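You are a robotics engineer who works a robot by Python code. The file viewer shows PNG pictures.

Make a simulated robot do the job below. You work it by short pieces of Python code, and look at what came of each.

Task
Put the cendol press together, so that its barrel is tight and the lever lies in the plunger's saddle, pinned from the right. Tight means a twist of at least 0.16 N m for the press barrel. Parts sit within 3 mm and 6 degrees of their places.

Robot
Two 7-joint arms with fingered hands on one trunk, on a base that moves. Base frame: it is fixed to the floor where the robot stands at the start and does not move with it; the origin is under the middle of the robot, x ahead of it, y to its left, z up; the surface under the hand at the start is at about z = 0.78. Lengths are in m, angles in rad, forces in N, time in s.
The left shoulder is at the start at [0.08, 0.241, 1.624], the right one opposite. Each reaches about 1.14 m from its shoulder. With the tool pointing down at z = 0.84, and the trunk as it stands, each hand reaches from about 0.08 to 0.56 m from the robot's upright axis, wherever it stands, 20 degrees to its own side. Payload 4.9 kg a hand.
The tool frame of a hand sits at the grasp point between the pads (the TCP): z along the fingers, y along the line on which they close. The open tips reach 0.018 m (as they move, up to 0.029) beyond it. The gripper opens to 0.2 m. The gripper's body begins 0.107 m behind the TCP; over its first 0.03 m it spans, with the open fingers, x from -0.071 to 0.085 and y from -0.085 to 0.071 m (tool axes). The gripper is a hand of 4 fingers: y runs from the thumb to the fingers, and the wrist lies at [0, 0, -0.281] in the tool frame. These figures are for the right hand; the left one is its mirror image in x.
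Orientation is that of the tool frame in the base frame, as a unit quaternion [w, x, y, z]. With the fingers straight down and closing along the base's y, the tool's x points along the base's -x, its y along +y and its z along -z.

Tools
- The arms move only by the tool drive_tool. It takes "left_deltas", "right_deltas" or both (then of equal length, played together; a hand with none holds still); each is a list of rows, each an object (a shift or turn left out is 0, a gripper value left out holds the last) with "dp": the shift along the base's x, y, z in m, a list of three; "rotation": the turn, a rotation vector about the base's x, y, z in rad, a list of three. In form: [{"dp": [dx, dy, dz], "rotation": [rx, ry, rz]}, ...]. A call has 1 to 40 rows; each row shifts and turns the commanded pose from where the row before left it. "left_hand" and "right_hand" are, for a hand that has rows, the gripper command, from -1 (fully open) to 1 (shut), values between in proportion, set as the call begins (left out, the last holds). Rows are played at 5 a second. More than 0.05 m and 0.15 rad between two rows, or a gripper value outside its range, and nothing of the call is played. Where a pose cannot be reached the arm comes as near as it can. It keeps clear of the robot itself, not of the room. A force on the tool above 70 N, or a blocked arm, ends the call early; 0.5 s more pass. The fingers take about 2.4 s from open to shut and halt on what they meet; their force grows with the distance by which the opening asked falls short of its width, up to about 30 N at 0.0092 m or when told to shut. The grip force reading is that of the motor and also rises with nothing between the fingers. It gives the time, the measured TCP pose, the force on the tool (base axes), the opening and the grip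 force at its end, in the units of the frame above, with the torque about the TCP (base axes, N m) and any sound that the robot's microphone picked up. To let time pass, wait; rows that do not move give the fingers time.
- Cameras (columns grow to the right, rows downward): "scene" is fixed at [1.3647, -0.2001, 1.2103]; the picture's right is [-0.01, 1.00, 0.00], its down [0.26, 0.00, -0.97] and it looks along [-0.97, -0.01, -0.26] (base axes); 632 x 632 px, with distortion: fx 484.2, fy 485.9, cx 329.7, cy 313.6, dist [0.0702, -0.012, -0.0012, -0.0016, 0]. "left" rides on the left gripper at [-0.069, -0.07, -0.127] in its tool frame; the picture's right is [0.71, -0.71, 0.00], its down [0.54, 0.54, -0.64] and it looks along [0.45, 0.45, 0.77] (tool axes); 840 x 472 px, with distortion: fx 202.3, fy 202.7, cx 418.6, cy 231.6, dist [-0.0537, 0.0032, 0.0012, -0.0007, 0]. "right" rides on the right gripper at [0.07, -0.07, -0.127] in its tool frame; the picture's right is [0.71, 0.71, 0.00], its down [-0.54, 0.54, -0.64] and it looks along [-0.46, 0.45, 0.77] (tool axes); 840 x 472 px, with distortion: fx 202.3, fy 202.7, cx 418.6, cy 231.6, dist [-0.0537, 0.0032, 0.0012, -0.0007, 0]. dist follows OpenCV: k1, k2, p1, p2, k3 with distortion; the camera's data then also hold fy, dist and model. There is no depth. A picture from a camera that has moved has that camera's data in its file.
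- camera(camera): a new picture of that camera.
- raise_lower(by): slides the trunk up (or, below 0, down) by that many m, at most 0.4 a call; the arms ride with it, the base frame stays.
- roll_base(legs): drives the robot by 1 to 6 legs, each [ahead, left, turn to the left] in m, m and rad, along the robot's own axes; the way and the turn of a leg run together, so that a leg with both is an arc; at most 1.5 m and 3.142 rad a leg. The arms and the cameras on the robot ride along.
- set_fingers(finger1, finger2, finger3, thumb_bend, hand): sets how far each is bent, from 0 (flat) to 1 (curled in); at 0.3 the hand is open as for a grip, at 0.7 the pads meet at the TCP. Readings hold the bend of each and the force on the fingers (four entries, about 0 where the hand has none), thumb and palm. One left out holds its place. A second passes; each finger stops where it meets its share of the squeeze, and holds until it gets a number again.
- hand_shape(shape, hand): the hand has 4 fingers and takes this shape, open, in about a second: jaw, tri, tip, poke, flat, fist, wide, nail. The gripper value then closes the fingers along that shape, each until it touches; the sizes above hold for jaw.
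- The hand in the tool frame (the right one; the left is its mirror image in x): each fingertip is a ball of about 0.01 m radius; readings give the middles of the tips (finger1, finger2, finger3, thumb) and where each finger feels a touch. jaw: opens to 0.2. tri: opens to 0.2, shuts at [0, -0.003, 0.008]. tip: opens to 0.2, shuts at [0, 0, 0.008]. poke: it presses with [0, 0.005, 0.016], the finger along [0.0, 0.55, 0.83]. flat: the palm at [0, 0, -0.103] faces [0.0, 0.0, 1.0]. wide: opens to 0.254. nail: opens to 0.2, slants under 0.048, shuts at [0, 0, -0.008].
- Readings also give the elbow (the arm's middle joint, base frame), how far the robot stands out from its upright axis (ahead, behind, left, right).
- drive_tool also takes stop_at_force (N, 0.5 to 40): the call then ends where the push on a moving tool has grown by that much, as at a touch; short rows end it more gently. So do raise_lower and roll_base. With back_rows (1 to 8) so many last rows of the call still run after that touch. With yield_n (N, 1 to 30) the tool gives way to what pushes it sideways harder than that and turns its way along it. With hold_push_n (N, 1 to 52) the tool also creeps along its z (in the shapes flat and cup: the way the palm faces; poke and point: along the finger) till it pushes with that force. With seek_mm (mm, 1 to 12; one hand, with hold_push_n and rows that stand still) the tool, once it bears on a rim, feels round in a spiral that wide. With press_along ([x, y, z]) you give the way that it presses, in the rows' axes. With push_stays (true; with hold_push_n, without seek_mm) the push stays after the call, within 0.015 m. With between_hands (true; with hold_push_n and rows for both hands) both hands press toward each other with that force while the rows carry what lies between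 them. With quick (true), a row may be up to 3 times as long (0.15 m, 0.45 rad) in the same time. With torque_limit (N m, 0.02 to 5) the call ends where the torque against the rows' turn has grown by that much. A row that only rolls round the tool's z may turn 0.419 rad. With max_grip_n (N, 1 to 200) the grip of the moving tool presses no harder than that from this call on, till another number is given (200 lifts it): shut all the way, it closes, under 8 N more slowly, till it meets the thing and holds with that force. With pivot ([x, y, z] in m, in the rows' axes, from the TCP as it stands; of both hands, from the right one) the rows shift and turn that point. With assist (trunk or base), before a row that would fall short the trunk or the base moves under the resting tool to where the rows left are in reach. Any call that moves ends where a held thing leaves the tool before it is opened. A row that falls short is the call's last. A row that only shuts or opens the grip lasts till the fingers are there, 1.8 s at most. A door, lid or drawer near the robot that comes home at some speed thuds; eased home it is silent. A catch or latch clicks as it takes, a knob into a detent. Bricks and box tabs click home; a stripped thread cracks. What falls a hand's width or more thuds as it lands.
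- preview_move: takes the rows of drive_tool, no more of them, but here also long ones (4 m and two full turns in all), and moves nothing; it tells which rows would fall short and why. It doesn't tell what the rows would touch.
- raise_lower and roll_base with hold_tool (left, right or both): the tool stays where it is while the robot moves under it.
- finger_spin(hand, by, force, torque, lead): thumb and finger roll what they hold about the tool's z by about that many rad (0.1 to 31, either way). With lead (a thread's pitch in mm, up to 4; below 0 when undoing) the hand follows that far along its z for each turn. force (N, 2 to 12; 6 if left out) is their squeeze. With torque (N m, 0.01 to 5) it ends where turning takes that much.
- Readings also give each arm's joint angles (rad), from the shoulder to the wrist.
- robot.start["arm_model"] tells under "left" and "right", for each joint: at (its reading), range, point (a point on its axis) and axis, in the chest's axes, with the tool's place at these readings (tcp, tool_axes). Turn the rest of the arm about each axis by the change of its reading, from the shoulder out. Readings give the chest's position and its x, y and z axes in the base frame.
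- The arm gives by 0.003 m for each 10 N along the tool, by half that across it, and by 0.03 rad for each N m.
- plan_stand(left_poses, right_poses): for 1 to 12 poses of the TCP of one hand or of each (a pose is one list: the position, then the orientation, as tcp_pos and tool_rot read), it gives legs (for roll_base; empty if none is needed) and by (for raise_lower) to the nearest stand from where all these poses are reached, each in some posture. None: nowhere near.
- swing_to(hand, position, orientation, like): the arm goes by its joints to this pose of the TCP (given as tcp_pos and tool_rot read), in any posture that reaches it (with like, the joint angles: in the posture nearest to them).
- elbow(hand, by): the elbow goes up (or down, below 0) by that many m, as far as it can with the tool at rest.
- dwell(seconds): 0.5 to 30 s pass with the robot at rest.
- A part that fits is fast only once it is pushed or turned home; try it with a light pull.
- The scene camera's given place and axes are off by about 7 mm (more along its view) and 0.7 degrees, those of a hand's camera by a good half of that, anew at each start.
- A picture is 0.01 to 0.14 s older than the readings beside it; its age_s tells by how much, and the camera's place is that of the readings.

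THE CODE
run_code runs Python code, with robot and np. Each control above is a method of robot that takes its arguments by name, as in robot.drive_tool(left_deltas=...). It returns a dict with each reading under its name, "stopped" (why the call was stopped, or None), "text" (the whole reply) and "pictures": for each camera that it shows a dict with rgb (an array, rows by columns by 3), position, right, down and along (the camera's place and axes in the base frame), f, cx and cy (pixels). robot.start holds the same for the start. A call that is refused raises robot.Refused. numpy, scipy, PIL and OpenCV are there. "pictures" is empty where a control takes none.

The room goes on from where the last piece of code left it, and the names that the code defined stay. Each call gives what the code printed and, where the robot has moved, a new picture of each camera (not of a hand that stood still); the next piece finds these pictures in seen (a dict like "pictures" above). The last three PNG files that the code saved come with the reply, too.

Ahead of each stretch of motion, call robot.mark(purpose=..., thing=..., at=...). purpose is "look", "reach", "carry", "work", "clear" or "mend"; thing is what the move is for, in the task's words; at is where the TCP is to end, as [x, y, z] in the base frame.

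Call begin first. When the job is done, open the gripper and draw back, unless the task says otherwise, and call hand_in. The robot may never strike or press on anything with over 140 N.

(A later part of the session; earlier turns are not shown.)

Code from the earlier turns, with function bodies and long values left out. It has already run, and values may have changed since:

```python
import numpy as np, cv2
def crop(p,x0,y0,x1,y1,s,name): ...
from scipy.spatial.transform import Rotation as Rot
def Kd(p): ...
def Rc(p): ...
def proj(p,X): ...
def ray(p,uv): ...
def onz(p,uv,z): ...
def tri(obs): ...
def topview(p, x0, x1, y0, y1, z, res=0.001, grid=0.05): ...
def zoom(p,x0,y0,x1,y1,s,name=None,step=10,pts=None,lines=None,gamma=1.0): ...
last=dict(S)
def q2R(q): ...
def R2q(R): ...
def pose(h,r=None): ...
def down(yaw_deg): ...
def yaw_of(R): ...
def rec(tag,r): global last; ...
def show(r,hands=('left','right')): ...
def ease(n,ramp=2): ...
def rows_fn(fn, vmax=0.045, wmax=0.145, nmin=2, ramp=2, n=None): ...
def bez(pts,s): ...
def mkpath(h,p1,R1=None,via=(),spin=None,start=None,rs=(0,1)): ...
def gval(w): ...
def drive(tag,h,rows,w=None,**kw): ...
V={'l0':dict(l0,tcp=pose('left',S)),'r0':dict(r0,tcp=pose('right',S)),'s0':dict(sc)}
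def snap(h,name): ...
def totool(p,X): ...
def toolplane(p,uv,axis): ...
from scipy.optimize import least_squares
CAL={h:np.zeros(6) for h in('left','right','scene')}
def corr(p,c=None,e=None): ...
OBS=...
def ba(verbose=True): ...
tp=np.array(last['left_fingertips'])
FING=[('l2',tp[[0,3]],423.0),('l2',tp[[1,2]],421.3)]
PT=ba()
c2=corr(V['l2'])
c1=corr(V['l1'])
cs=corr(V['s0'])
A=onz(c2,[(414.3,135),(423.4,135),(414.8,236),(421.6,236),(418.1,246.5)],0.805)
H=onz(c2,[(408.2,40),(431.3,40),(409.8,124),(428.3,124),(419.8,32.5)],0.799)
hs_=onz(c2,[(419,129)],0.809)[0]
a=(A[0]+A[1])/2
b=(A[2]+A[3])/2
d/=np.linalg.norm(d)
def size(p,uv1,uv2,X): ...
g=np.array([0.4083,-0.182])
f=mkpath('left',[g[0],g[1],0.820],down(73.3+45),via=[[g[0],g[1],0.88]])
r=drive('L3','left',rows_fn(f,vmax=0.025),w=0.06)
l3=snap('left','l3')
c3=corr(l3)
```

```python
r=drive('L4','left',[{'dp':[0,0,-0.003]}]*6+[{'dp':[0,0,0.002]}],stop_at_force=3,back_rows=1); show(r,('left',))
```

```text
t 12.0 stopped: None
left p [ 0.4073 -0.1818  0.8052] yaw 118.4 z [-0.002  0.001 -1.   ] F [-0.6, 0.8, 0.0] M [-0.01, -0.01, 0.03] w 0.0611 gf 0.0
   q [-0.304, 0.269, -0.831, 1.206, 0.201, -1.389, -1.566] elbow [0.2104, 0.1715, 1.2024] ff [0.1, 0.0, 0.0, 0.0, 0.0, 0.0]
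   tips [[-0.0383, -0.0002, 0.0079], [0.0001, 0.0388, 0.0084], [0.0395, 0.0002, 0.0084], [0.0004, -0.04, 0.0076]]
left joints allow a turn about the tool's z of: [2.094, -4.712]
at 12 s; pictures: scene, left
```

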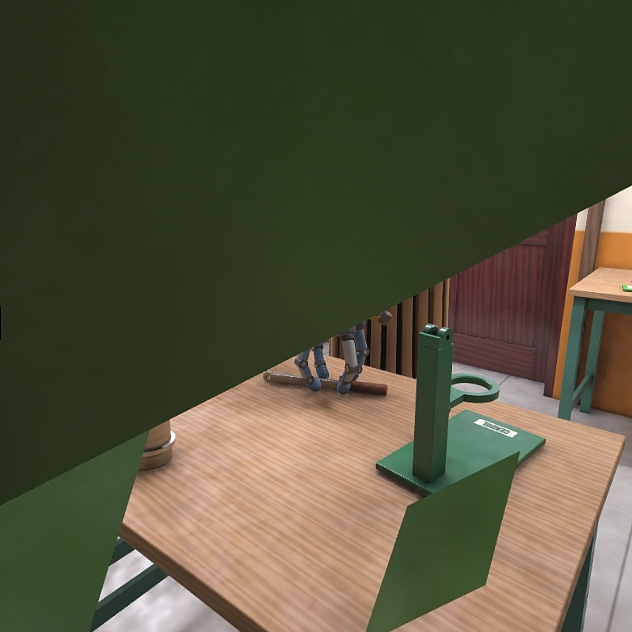

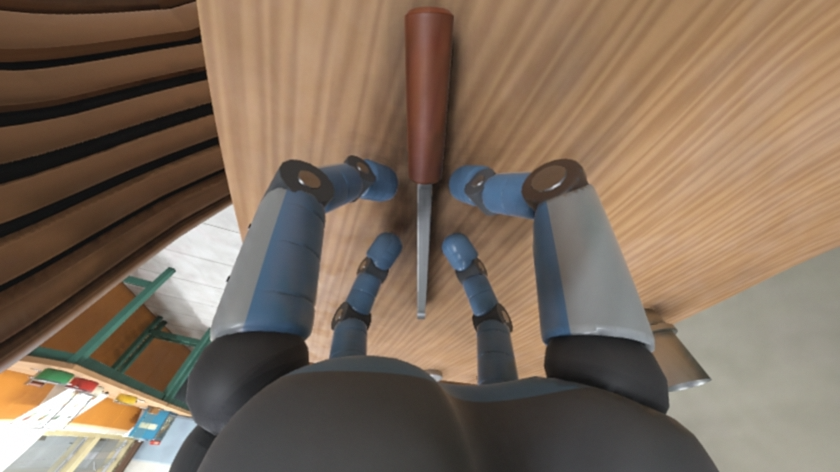

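```python
l4=snap('left','l4'); s4=snap('scene','s4')
t,R=pose('left'); tips=t+R.apply(np.array(last['left_fingertips']))
print(tips.round(4))
zoom(s4,255,330,400,410,9,'a.png',gamma=0.8,pts=proj(corr(s4),tips))
zoom(l4,370,0,480,200,6,'b.png',gamma=0.8,pts=proj(corr(l4),tips))
zoom(l4,370,220,480,330,8,'c.png',gamma=0.8,pts=proj(corr(l4),tips))
```

```text
[[ 0.3892 -0.148   0.7974]
 [ 0.3732 -0.2003  0.7968]
 [ 0.4259 -0.2166  0.7967]
 [ 0.4427 -0.1631  0.7976]]
at 12 s; pictures: a.png, b.png, c.png
```

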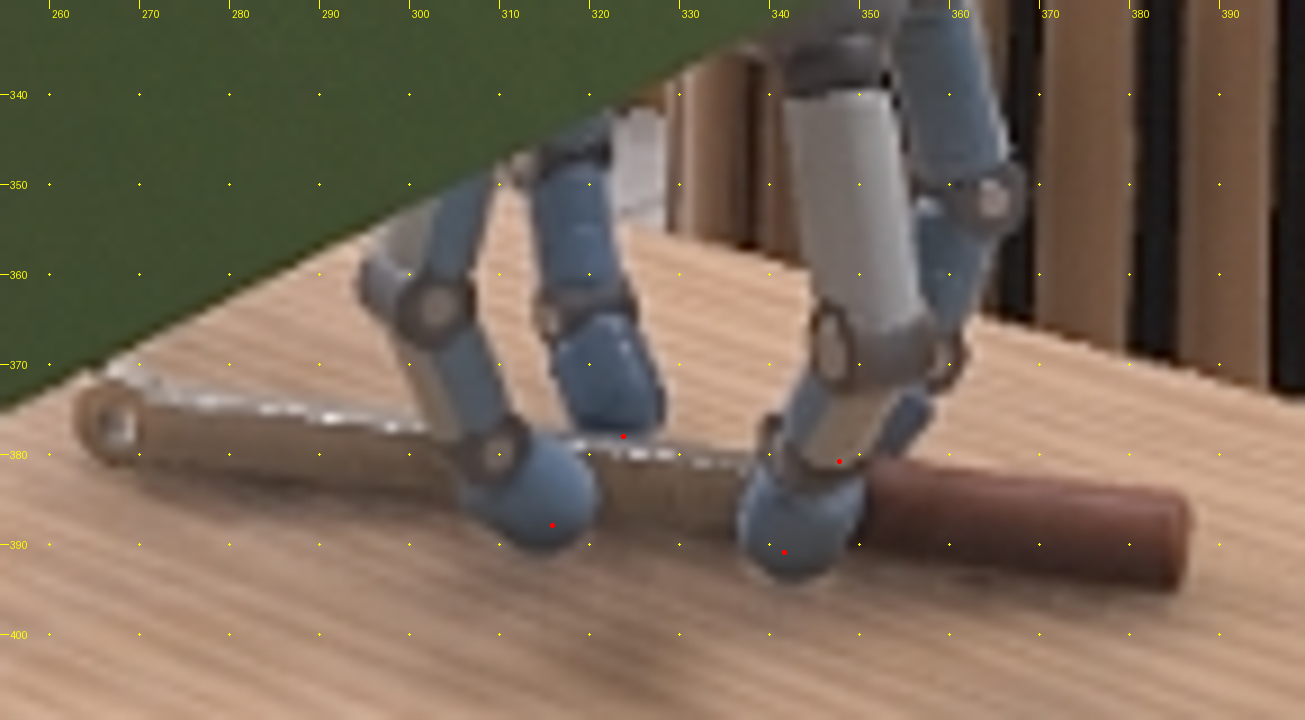

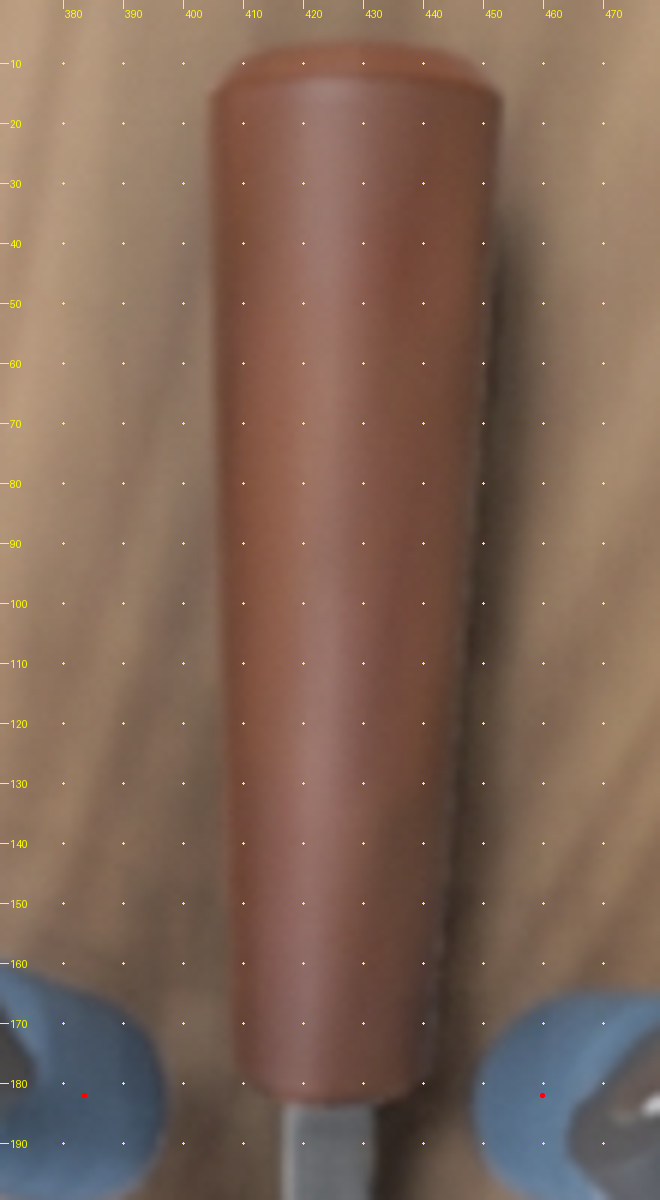

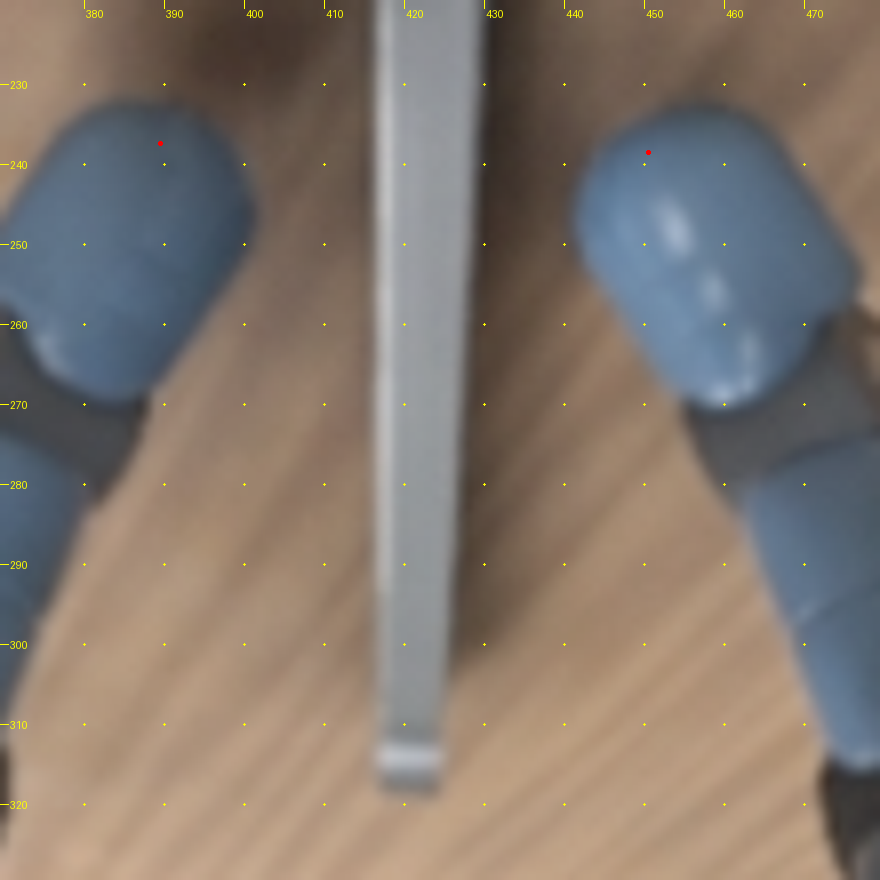

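```python
OBS['hstart']={'l2':(419,129),'l3':(423.5,173),'l4':(424.3,183.5),'l1':(433,54.5),'s0':(347,380)}
OBS['hendtop']={'l2':(420,35.3),'l3':(427,17),'l4':(428.5,12.3)}
OBS['eyefar']={'l2':(418.1,246.5),'l3':(420.5,307.7),'l4':(420.5,319)}
tp=np.array(last['left_fingertips'])
FING+=[('l4',tp[[0,3]],422.7),('l4',tp[[1,2]],421.4)]
PT=ba()
for z in (0.79,0.795,0.80):
    a=onz(corr(V['l2']),[(408.2,40),(431.3,40),(409.8,124),(428.3,124)],z); b=onz(corr(V['l4']),[(404.2,18),(453.2,18),(408.2,170),(442,170)],z)
    print(z,[np.linalg.norm(q[i]-q[i+1]).round(4) for q in(a,b) for i in(0,2)])
```

```text
left [-2.5  2.6  2.6] [-0.22 -0.23 -0.36]
right [ 0.5 -0.7 -0.6] [0.06 0.02 0.  ]
scene [ 3.3  0.6 -7.3] [-0.26  0.82 -0.15]
plateFR [0.5317 0.0679 0.8004] {'s0': [0.1, 0.1], 'l0': [0.2, 0.3], 'l1': [-0.3, 0.0]}
plateBR [ 0.7128 -0.1205  0.7983] {'s0': [-0.4, -0.0], 'l0': [-0.5, 0.2], 'l1': [-0.1, -0.2]}
plateFL [0.638  0.1699 0.8006] {'s0': [0.1, -0.2], 'l0': [-0.1, -0.3], 'l1': [0.0, -0.3]}
lFR [0.5711 0.0818 0.8013] {'s0': [0.5, -0.1], 'l0': [0.6, -0.2], 'l1': [-0.2, 0.1]}
lBR [0.5867 0.0654 0.8018] {'s0': [-0.0, 0.1], 'l0': [0.2, 0.0], 'l1': [0.1, 0.2]}
lFL [0.6221 0.1304 0.8021] {'s0': [0.2, -0.1], 'l0': [-0.0, 0.1], 'l1': [-0.4, -0.3]}
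lBL [0.6387 0.1146 0.8026] {'s0': [0.0, -0.0], 'l1': [-0.0, -0.0]}
backtopR [ 0.7463 -0.0718  1.0173] {'s0': [-0.2, 0.2], 'l0': [0.1, -0.1], 'l1': [0.5, 0.6]}
backtopL [ 0.7694 -0.0502  1.0169] {'s0': [0.2, -0.1], 'l0': [0.1, -0.1]}
ring [0.6739 0.0247 0.9117] {'s0': [0.7, -0.0], 'l0': [0.7, 0.1], 'l1': [-0.9, 0.4]}
tableFL [0.602  0.3226 0.7859] {'s0': [-0.2, 0.2], 'l0': [-0.3, 0.0], 'l1': [0.3, 0.1]}
disc [ 0.2995 -0.6389  0.7975] {'r0': [0.1, -0.1], 'l0': [-0.3, -0.3], 'l2': [0.1, 0.7]}
barreltop [ 0.6789 -0.4775  0.8756] {'r0': [0.0, -0.0], 'l1': [-0.0, 0.0]}
hend [ 0.4409 -0.0734  0.7976] {'s0': [-1.0, -0.3], 'l0': [-0.3, -0.9], 'l1': [0.1, 0.0], 'l2': [-0.2, -0.3]}
eye [ 0.364  -0.3267  0.7953] {'s0': [0.3, 0.1], 'l2': [0.1, 0.2], 'r0': [-0.0, -0.1]}
hstart [ 0.4176 -0.152   0.8087] {'l2': [0.3, -0.2], 'l3': [0.2, 0.1], 'l4': [-0.3, 0.1], 'l1': [0.2, 0.0], 's0': [-0.2, 0.1]}
hendtop [ 0.4402 -0.076   0.8276] {'l2': [-0.5, -0.2], 'l3': [0.2, 0.1], 'l4': [-0.0, -0.0]}
eyefar [ 0.3649 -0.3263  0.8117] {'l2': [0.3, 0.0], 'l3': [-0.1, -0.1], 'l4': [-0.1, 0.1]}
0.79 [np.float64(0.0229), np.float64(0.0223), np.float64(0.0247), np.float64(0.0248)]
0.795 [np.float64(0.0224), np.float64(0.0219), np.float64(0.0238), np.float64(0.024)]
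0.8 [np.float64(0.022), np.float64(0.0215), np.float64(0.0229), np.float64(0.0231)]
at 12 s; pictures: none, as the robot has not moved
```

```python
r=drive('L5','left',[{'dp':[0.0005,0,0.0005]}]+[{}]*4,w=0.0,max_grip_n=25); show(r,('left',))
l5=snap('left','l5')
zoom(l5,350,130,500,335,5,'a.png',gamma=0.8)
```

```text
t 15.1 stopped: None
left p [ 0.4092 -0.1836  0.8048] yaw 118.4 z [-0.002  0.001 -1.   ] F [0.1, 0.5, 0.7] M [0.03, -0.03, 0.01] w 0.0177 gf 17.7
   q [-0.304, 0.271, -0.831, 1.204, 0.201, -1.389, -1.567] elbow [0.2104, 0.1715, 1.2024] ff [15.8, 13.7, 13.6, 0.1, 14.6, 0.0]
   tips [[-0.0145, 0.0032, 0.006], [-0.0021, 0.0147, 0.0065], [0.0135, -0.0034, 0.0049], [-0.0001, -0.0146, 0.0069]]
left joints allow a turn about the tool's z of: [2.094, -4.712]
at 15 s; pictures: scene, left, a.png
```

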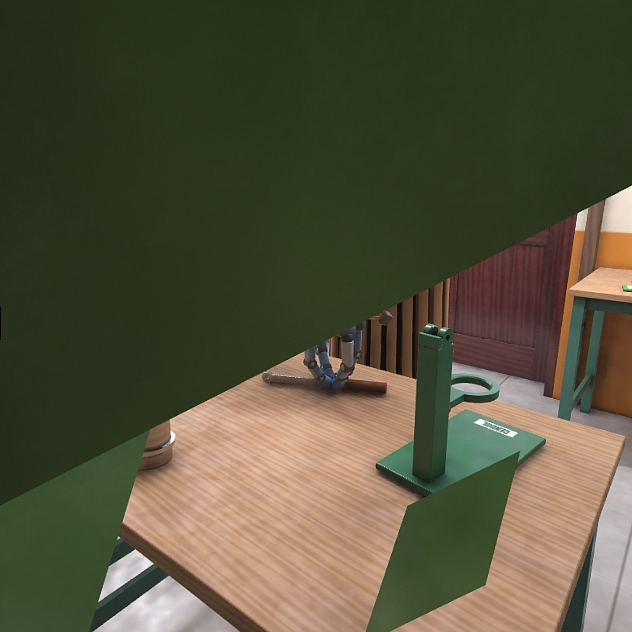

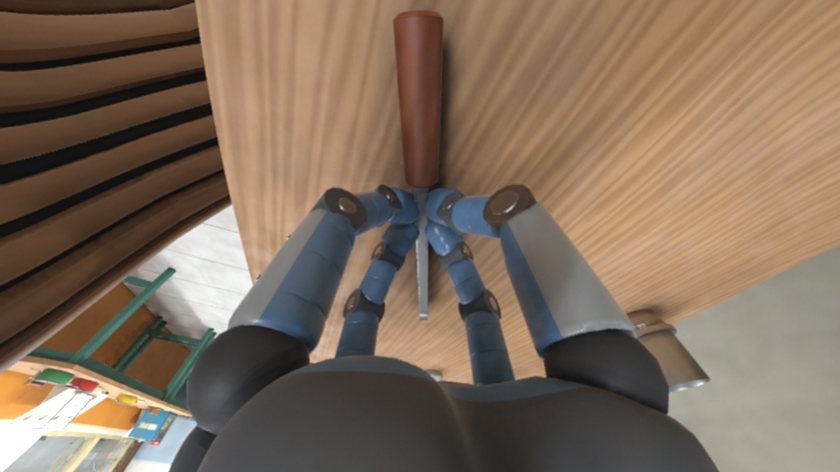

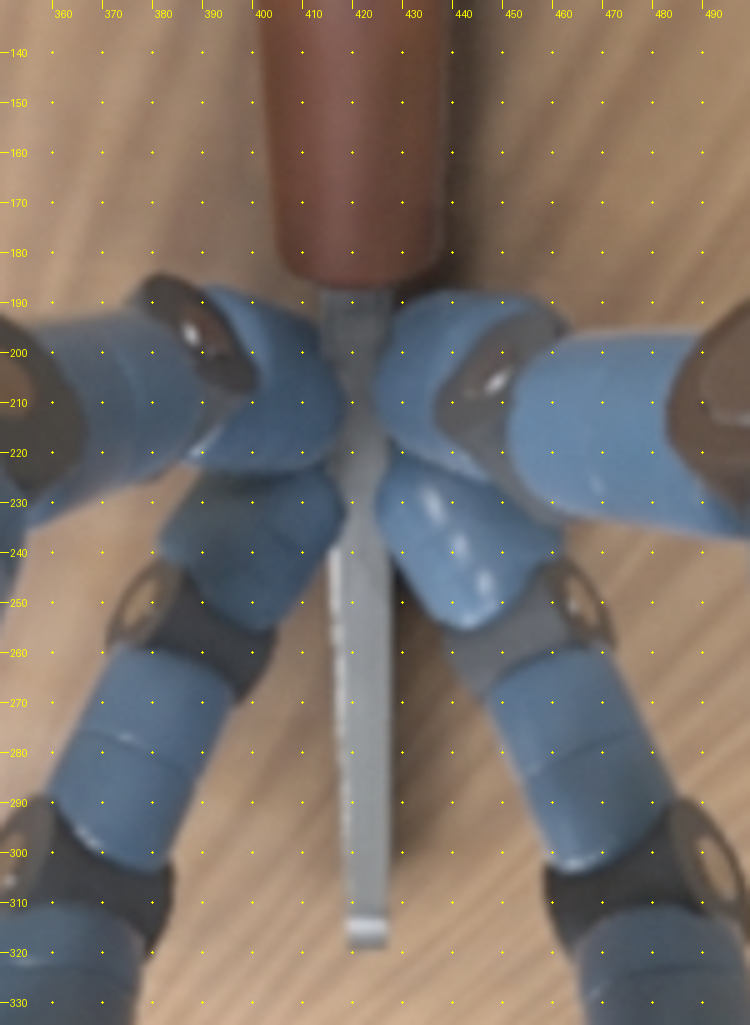

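```python
s5=snap('scene','s5')
t,R=pose('left'); tips=t+R.apply(np.array(last['left_fingertips']))
print(tips.round(4)); print(last['text'])
zoom(s5,290,345,390,405,13,'a.png',gamma=0.8,pts=proj(corr(s5),tips))
```

```text
[[ 0.3995 -0.1724  0.7988]
 [ 0.3953 -0.1887  0.7983]
 [ 0.4186 -0.1939  0.7999]
 [ 0.422  -0.1766  0.7979]]
time_s: 15.1
left_tcp_pos: [0.4092, -0.1836, 0.8048]
left_tool_rot: [0.0, 0.859, -0.512, -0.001]
left_contact_force: [0.1, 0.5, 0.7]
left_mean force: [0.15, 0.6, -0.02]
left_moment: [0.03, -0.03, 0.01]
left_grip_width: 0.0177
left_grasp_force: 17.7
left_shape: jaw
left_bend: [0.69, 0.69, 0.7, 0.66]
left_finger forces: [15.8, 13.7, 13.6, 0.1, 14.6, 0.0]
left_fingertips: [[-0.0145, 0.0032, 0.006], [-0.0021, 0.0147, 0.0065], [0.0135, -0.0034, 0.0049], [-0.0001, -0.0146, 0.0069]]
left_touch: [[-0.0104, -0.0012, 0.0061], [0.0003, 0.01, 0.0066], [0.0084, 0.0012, 0.0049], [-0.0033, -0.0104, 0.0059]]
left_joint angles: [-0.304, 0.271, -0.831, 1.204, 0.201, -1.389, -1.567]
left_elbow: [0.2104, 0.1715, 1.2024]
right_tcp_pos: [0.4727, -0.5928, 1.0495]
right_tool_rot: [-0.001, 0.0, 1.0, 0.0]
right_contact_force: [0.1, -0.2, -0.5]
right_mean force: [-0.05, -0.22, -0.1]
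right_moment: [-0.01, 0.03, 0.0]
right_grip_width: 0.2
right_grasp_force: 0.0
right_shape: jaw
right_bend: [0.3, 0.3, 0.3, 0.3]
right_finger forces: [0.1, 0.1, 0.1, 0.0, 0.1, 0.0]
right_fingertips: [[0.1094, 0.0, 0.0078], [0.0, 0.1088, 0.0083], [-0.1094, -0.0005, 0.0075], [0.0003, -0.1103, 0.0082]]
right_joint angles: [0.707, 0.206, 0.028, 1.805, -0.005, -2.009, -2.309]
right_elbow: [0.1791, -0.3268, 1.1947]
left joints allow a turn about the tool's z of: [2.094, -4.712]
trunk travel left (down, up): [-0.642, 0.198]
robot x, y, heading: [0.0006, -0.0015, 0.001]
stands out: [0.593, 0.3, 0.335, 0.714]
chest position: [0.0039, -0.004, 1.6243]
chest axes: [[1.0, 0.0, -0.0029], [0.0, 1.0, 0.0021], [0.0029, -0.0021, 1.0]]
at 15 s; pictures: a.png
```

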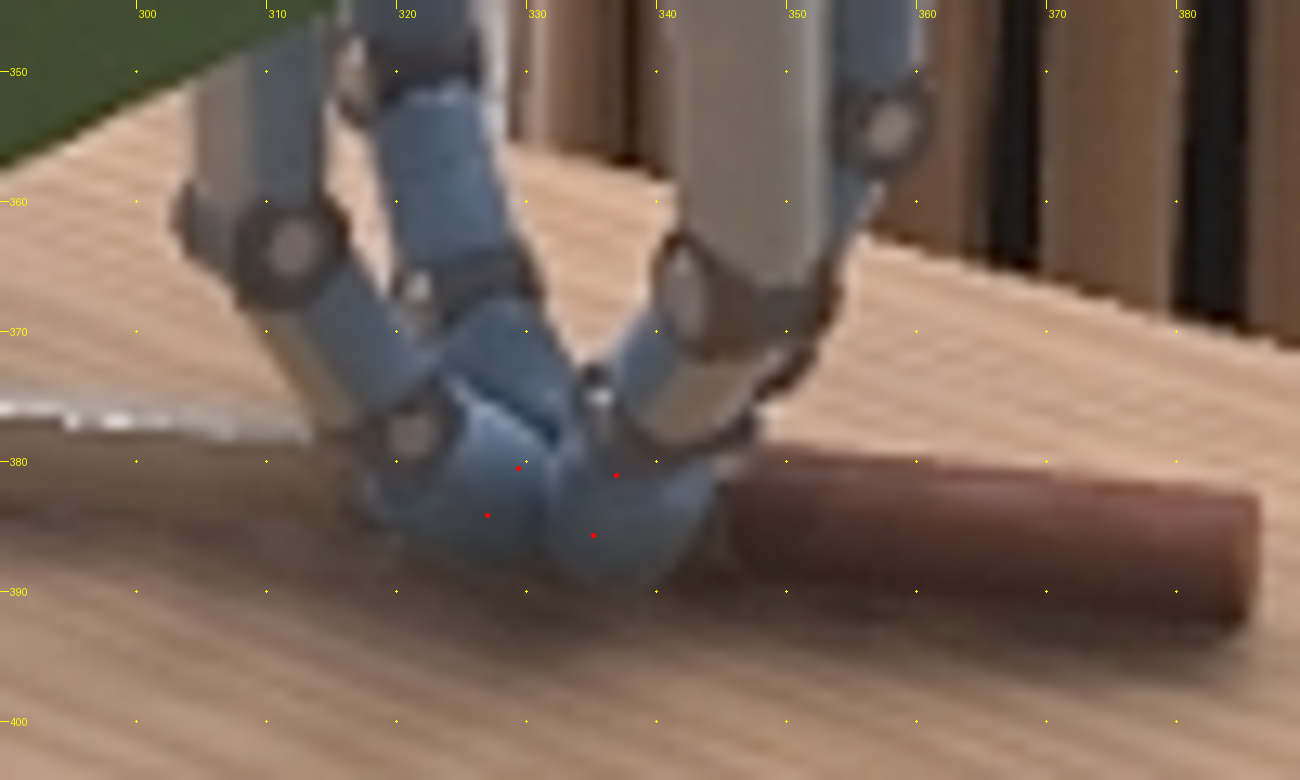

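```python
WAIT=np.array([0.43,0.27,1.04])
robot.mark(purpose='carry',thing='lever',at=WAIT.tolist())
f=mkpath('left',[0.409,-0.178,0.875],via=[[0.409,-0.1836,0.85]])
r=drive('L6','left',rows_fn(f,vmax=0.02)+[{}]*2); show(r,('left',)); print(r.get('left_mean force'),r.get('left_touch'))
l6=snap('left','l6'); s6=snap('scene','s6')
zoom(s6,255,310,400,400,9,'a.png',gamma=0.8)
```

```text
t 17.2 stopped: None
left p [ 0.4077 -0.1764  0.8763] yaw 118.6 z [ 0. -0. -1.] F [-0.7, -0.2, -2.3] M [0.15, -0.03, -0.01] w 0.0189 gf 24.9
   q [-0.241, 0.22, -0.82, 1.431, 0.159, -1.578, -1.593] elbow [0.1933, 0.1809, 1.1973] ff [28.7, 22.1, 23.0, 0.0, 26.2, 0.0]
   tips [[-0.0136, 0.0027, 0.0062], [-0.0019, 0.0151, 0.0067], [0.0125, -0.0018, 0.0051], [-0.0003, -0.0153, 0.006]]
left joints allow a turn about the tool's z of: [2.269, -4.712]
[0.39, -0.08, -2.72] [[-0.01, -0.0005, 0.0056], [0.0001, 0.0102, 0.0062], [0.0082, 0.0023, 0.0049], [-0.0041, -0.0101, 0.0057]]
at 17 s; pictures: scene, left, a.png
```

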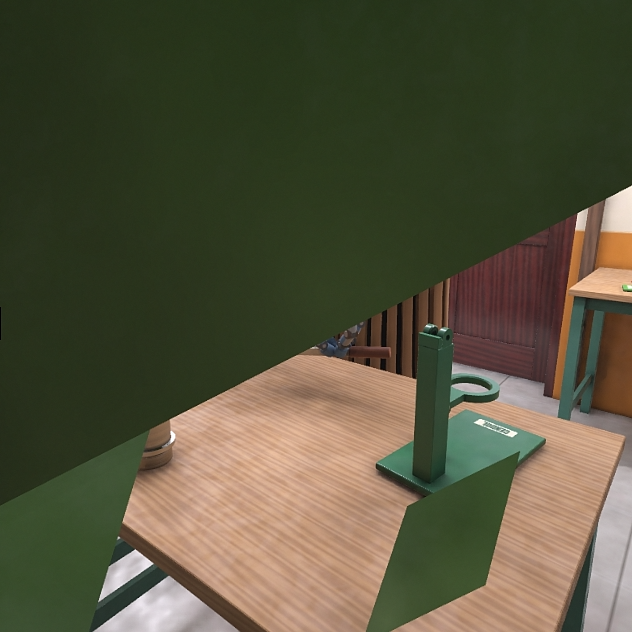

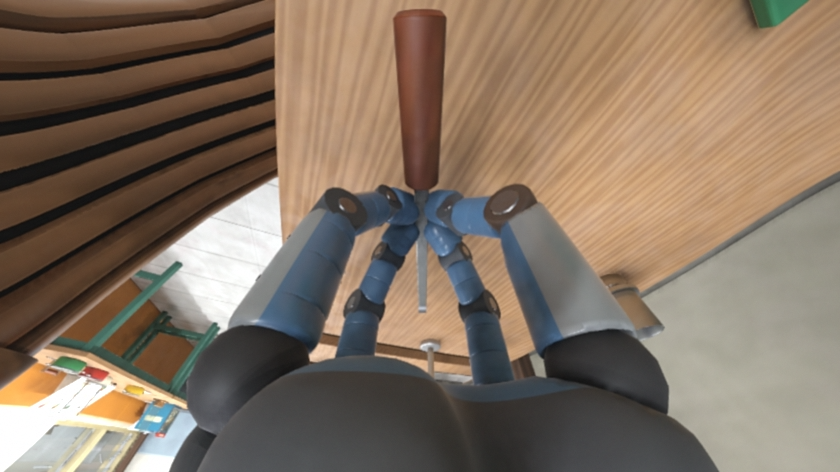

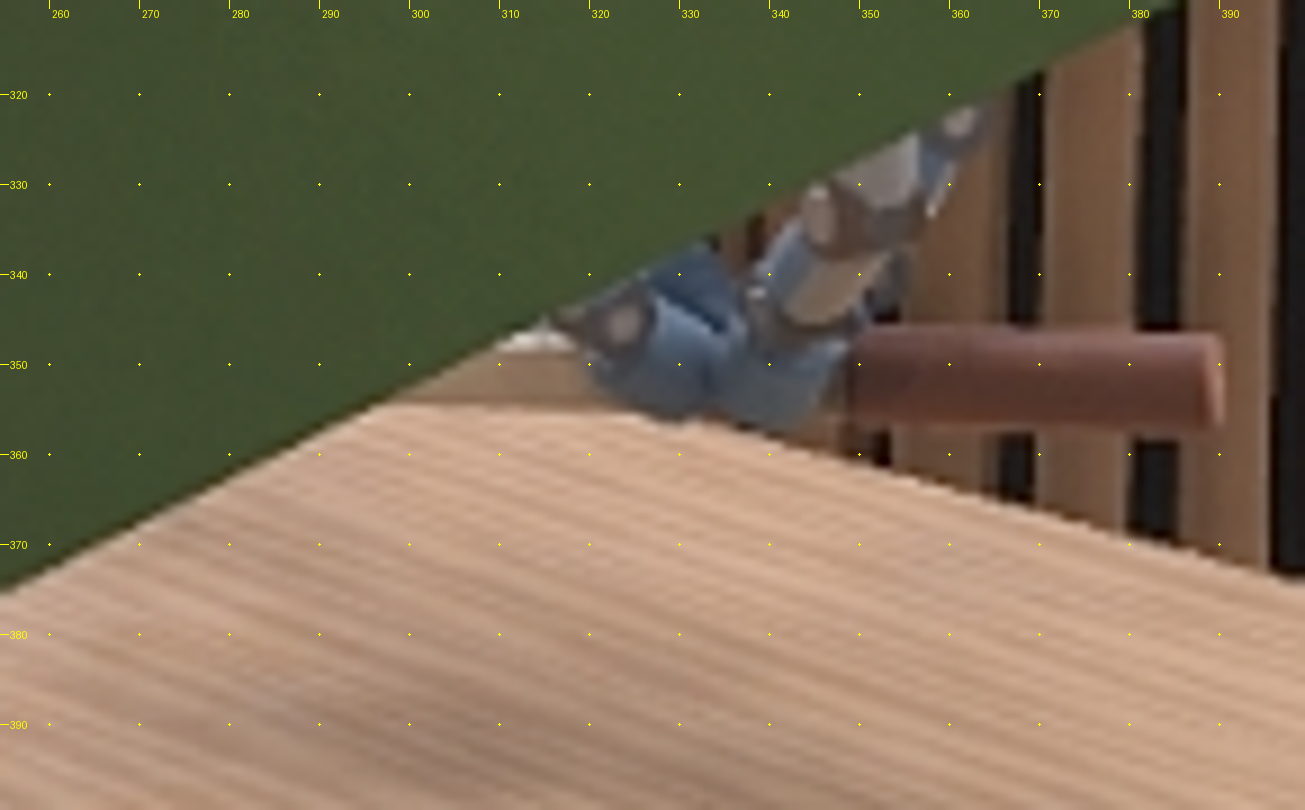

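```python
WAIT=np.array([0.45,0.28,1.0])
robot.mark(purpose='carry',thing='lever',at=WAIT.tolist())
f=mkpath('left',WAIT,down(178.9),via=[[0.41,-0.12,0.98]])
rows=rows_fn(f,vmax=0.04,ramp=3)
pv=robot.preview_move(left_deltas=rows); print(len(rows),pv['text'])
if 'every row is in reach' in pv['text']:
    r=drive('L7','left',rows); show(r,('left',))
    l7=snap('left','l7')
    zoom(l7,340,220,500,370,6,'a.png',gamma=0.8)
```

```text
22 every row is in reach
left fingertips at the last pose, as now bent (base frame): [[0.437, 0.278, 0.993], [0.449, 0.265, 0.993], [0.464, 0.282, 0.994], [0.452, 0.295, 0.993]]
t 18.8 stopped: stopped in row 6 (left hand): the held thing left the tool; the commanded pose is now the measured one
left p [ 0.4118 -0.1487  0.9072] yaw 128.3 z [ 0.002 -0.005 -1.   ] F [0.5, -0.6, 0.5] M [0.0, 0.01, 0.0] w 0.0081 gf 0.0
   q [-0.185, 0.152, -0.78, 1.573, 0.108, -1.67, -1.506] elbow [0.1715, 0.1934, 1.1886] ff [0.0, 0.0, 0.0, 0.0, 0.0, 0.0]
   tips [[-0.0123, -0.0002, 0.0077], [-0.0007, 0.0142, 0.008], [0.0127, -0.0002, 0.008], [-0.0001, -0.0139, 0.0085]]
left joints allow a turn about the tool's z of: [1.571, -4.538]
stopped in row 6 (left hand): the held thing left the tool; the commanded pose is now the measured one
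at 19 s; pictures: scene, left, a.png
```

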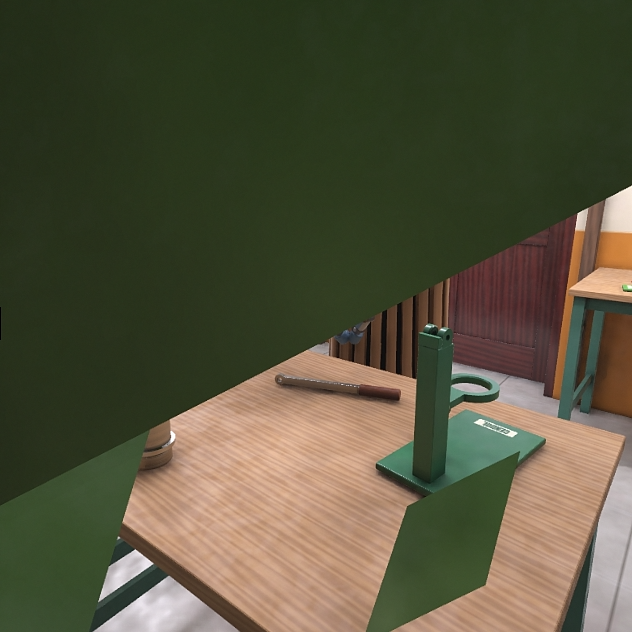

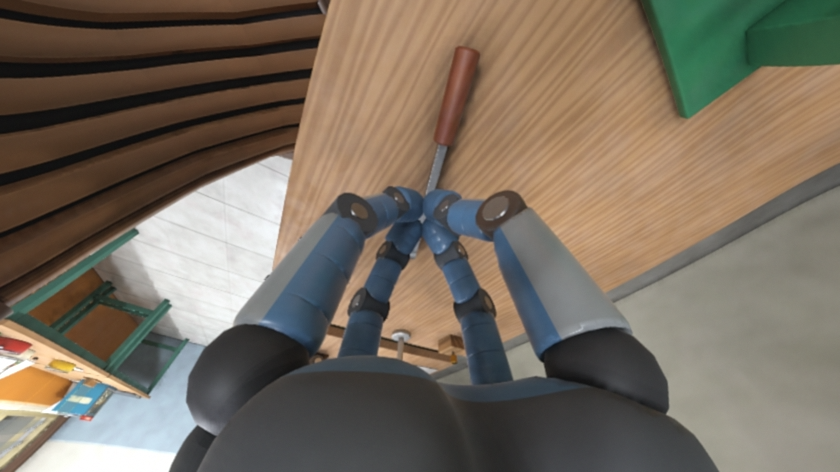

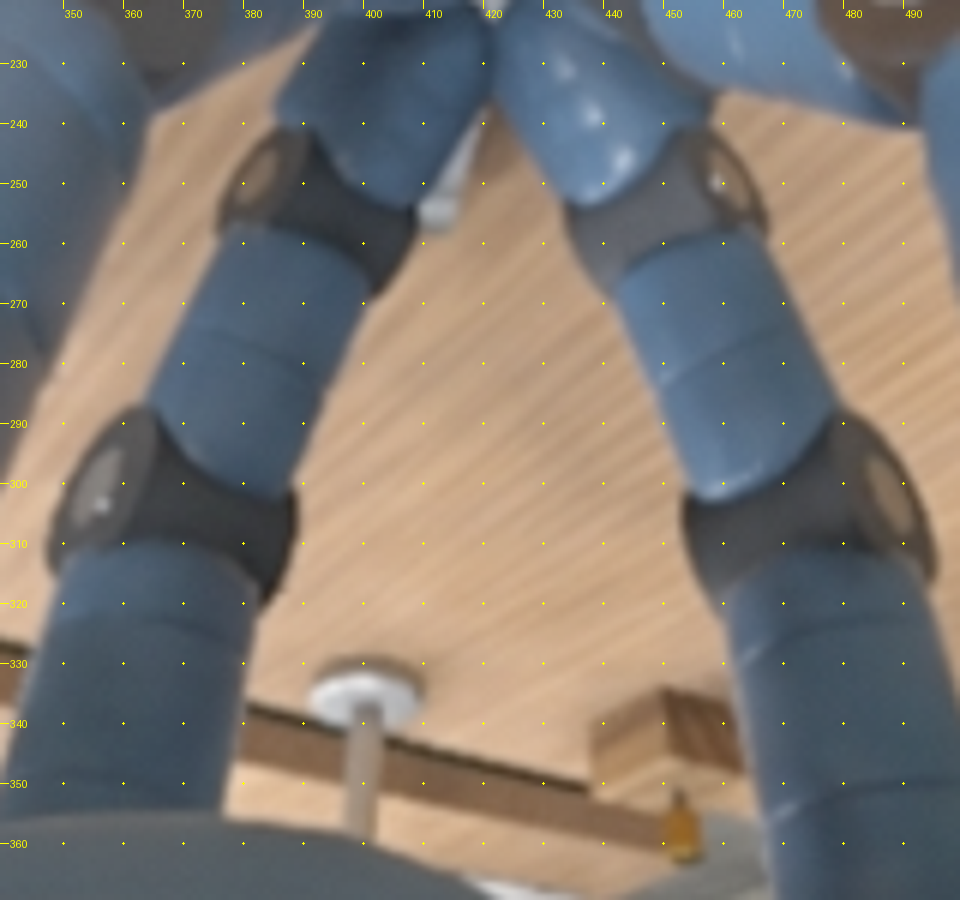

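```python
s7=snap('scene','s7')
FA=np.radians(133.9)
def fr_axes(a): return np.array([np.cos(a),np.sin(a),0]),np.array([np.sin(a),-np.cos(a),0]),np.array([0,0,1.])  # front, left, up
f_,l_,u_=fr_axes(FA); print(f_,l_)
O=PT['ring'].copy()
def tofr(X): X=np.array(X)-O; return np.c_[X@f_,X@l_,X@u_+O[2]].round(4)
def onplane(p,uv,n,X0):
    v=ray(p,uv); s=((X0-p['position'])@n)/(v@n); return p['position']+v*s[:,None]
print('pts',{k:tofr([PT[k]]).tolist() for k in('backtopR','backtopL','plateFR','plateBR','plateFL')})
c1=corr(V['l1']);cs=corr(V['s0']);c0=corr(V['l0'])
print('l1 right face',tofr(onplane(c1,[(400.4,310),(388.5,313),(411.3,301),(412.5,270),(413.5,227),(398.5,231),(407.5,310),(400,317.5)],l_,O-0.016*l_)))
print('scene left face',tofr(onplane(cs,[(447.3,336.8),(438,338),(437.7,349.5),(452.7,343.3),(449.5,400),(434.5,400),(429.5,483),(444.3,472.5),(452,334),(448,328.3)],l_,O+0.016*l_)))
print('ring l1',tofr(onz(c1,[(439.3,256.5),(471.5,255),(455.5,244.8),(454,267),(477,255)],O[2])))
print('ring sc',tofr(onz(cs,[(491.7,386.5),(465,376),(475,392.2),(499,388)],O[2])))
zoom(l7,385,320,475,375,14,'a.png',gamma=0.8)
zoom(l7,420,35,490,200,7,'b.png',gamma=0.8)
zoom(l7,630,0,840,130,6,'c.png',gamma=0.8)
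```

```text
[-0.69340183  0.72055111  0.        ] [0.72055111 0.69340183 0.        ]
pts {'backtopR': [[-0.1197, -0.0148, 1.0173]], 'backtopL': [[-0.1202, 0.0169, 1.0169]], 'plateFR': [[0.1298, -0.0725, 0.8004]], 'plateBR': [[-0.1316, -0.0726, 0.7983]], 'plateFL': [[0.1295, 0.0748, 0.8006]]}
l1 right face [[-0.0993 -0.016   1.0145]
 [-0.1203 -0.016   1.0164]
 [-0.0809 -0.016   1.0015]
 [-0.0809 -0.016   0.9362]
 [-0.0828 -0.016   0.8057]
 [-0.1214 -0.016   0.8061]
 [-0.0868 -0.016   1.0165]
 [-0.099  -0.016   1.0273]]
scene left face [[-0.0969  0.016   1.0131]
 [-0.1192  0.016   1.0163]
 [-0.1181  0.016   1.0002]
 [-0.0821  0.016   1.0005]
 [-0.0796  0.016   0.9159]
 [-0.1179  0.016   0.9282]
 [-0.1176  0.016   0.8013]
 [-0.08    0.016   0.8012]
 [-0.0857  0.016   1.0145]
 [-0.0967  0.016   1.0249]]
ring l1 [[-0.0282 -0.0102  0.9117]
 [ 0.0323  0.0053  0.9117]
 [ 0.0084 -0.0314  0.9117]
 [-0.0075  0.0297  0.9117]
 [ 0.0426  0.0087  0.9117]]
ring sc [[ 0.0172  0.0288  0.9117]
 [ 0.0245 -0.0208  0.9117]
 [-0.0204  0.0223  0.9117]
 [ 0.0201  0.0391  0.9117]]
at 19 s; pictures: a.png, b.png, c.png
```

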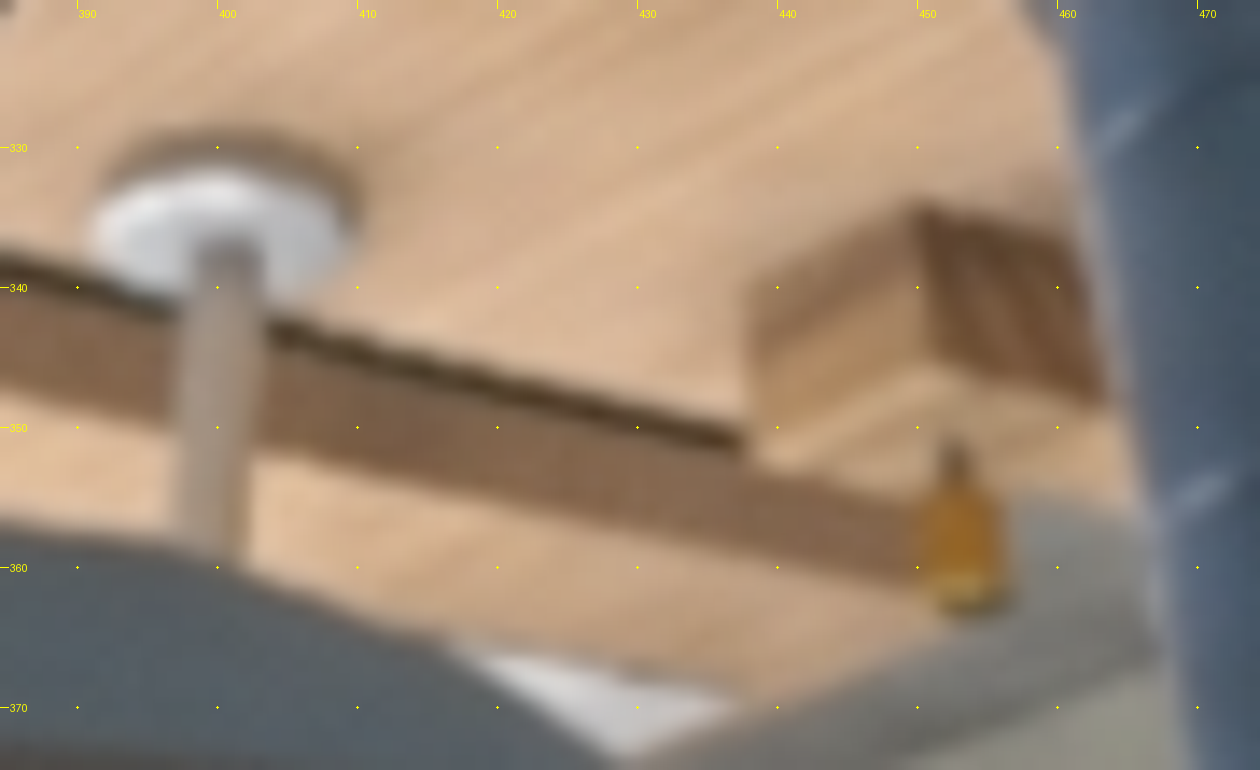

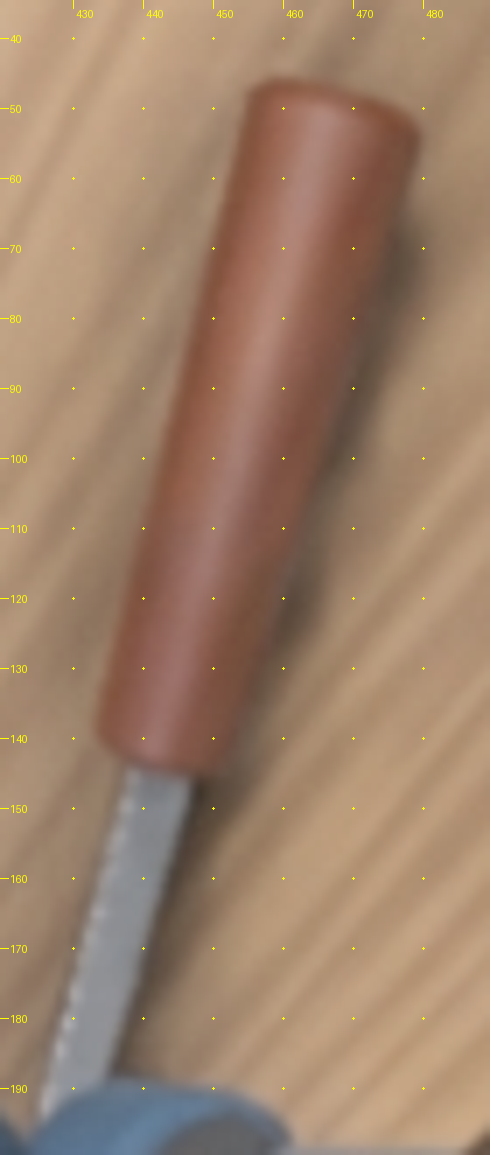

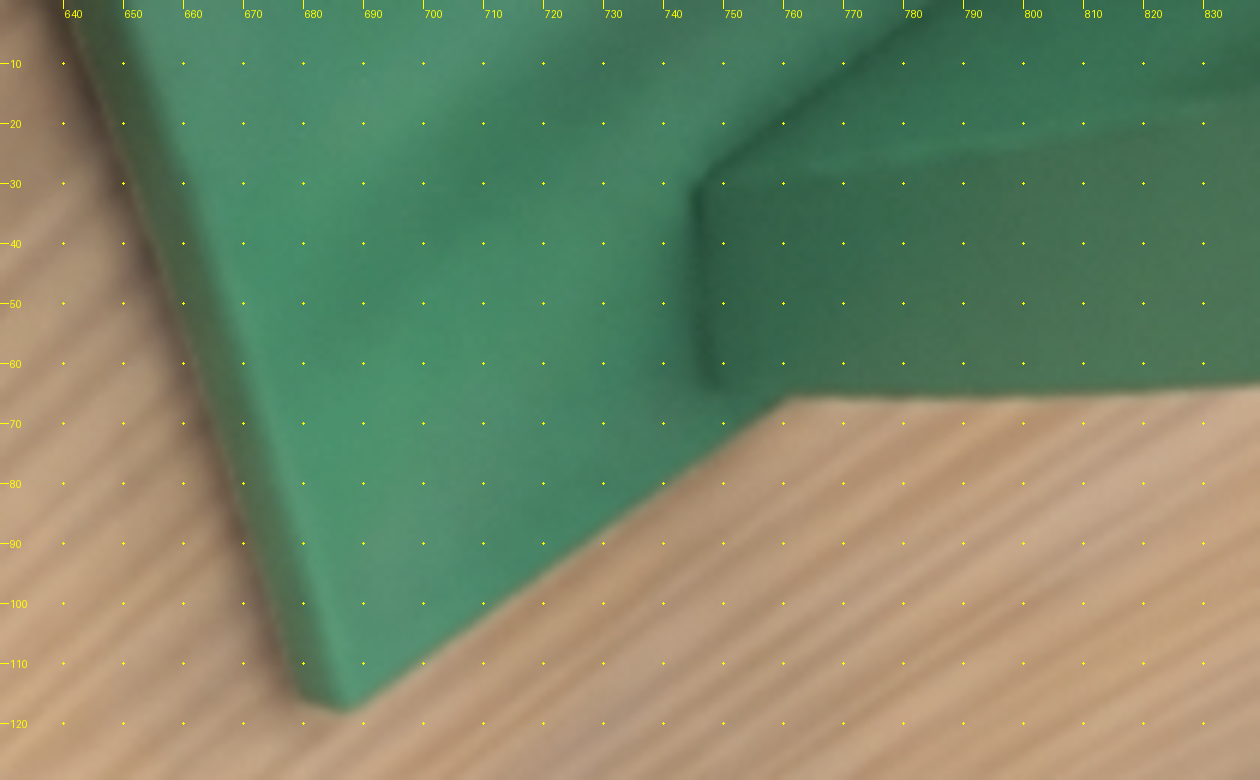

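```python
c4=corr(V['l4']); cs4=corr(V['s4']); cs4['tcp']=V['l4']['tcp']
def toolplane2(p,uv,axis,off):
    t,R=p['tcp']; c=R.inv().apply(p['position']-t); v=R.inv().apply(ray(p,uv))
    s=(off-c[axis])/v[:,axis]; return (c+v*s[:,None]).round(4)
print('thumb hub tri',totool(c4,tri([(c4,(549,178)),(cs4,(347,368.5))])[0]))
for off in (-0.010,-0.013):
    print(off,'thumb hub',toolplane2(c4,[(549,178),(565,159),(585,175),(475,185)],0,off).tolist())
    print(off,'f1 hub',toolplane2(c4,[(309,180),(290,160),(278,170),(360,167)],1,off).tolist())
for off in (-0.012,0.012):
    print(off,'scene f3 hub',toolplane2(cs4,[(303,363.5),(309.5,380)],1,off).tolist(),'f1 hub',toolplane2(cs4,[(365,352),(368.5,352)],1,off).tolist())
zoom(V['l4'],520,145,680,400,4.5,'a.png',gamma=0.8)
zoom(V['l4'],300,220,540,390,5,'b.png',gamma=0.8)
```

```text
thumb hub tri [ 0.00323035 -0.0754439  -0.0490768 ]
-0.01 thumb hub [[-0.01, -0.0777, -0.0569], [-0.01, -0.0861, -0.0528], [-0.01, -0.0856, -0.0659], [-0.01, -0.0512, -0.0273]]
-0.01 f1 hub [[-0.0732, -0.01, -0.054], [-0.083, -0.01, -0.0505], [-0.0828, -0.01, -0.0596], [-0.059, -0.01, -0.0172]]
-0.013 thumb hub [[-0.013, -0.0771, -0.0606], [-0.013, -0.0851, -0.0567], [-0.013, -0.0846, -0.0691], [-0.013, -0.052, -0.0325]]
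-0.013 f1 hub [[-0.0729, -0.013, -0.0579], [-0.0821, -0.013, -0.0546], [-0.0819, -0.013, -0.0632], [-0.0594, -0.013, -0.0231]]
-0.012 scene f3 hub [[0.0756, -0.012, -0.0546], [0.0611, -0.012, -0.0161]] f1 hub [[-0.0729, -0.012, -0.0541], [-0.082, -0.012, -0.0526]]
0.012 scene f3 hub [[0.0641, 0.012, -0.0444], [0.0493, 0.012, -0.0048]] f1 hub [[-0.0887, 0.012, -0.0439], [-0.098, 0.012, -0.0423]]
at 19 s; pictures: a.png, b.png
```

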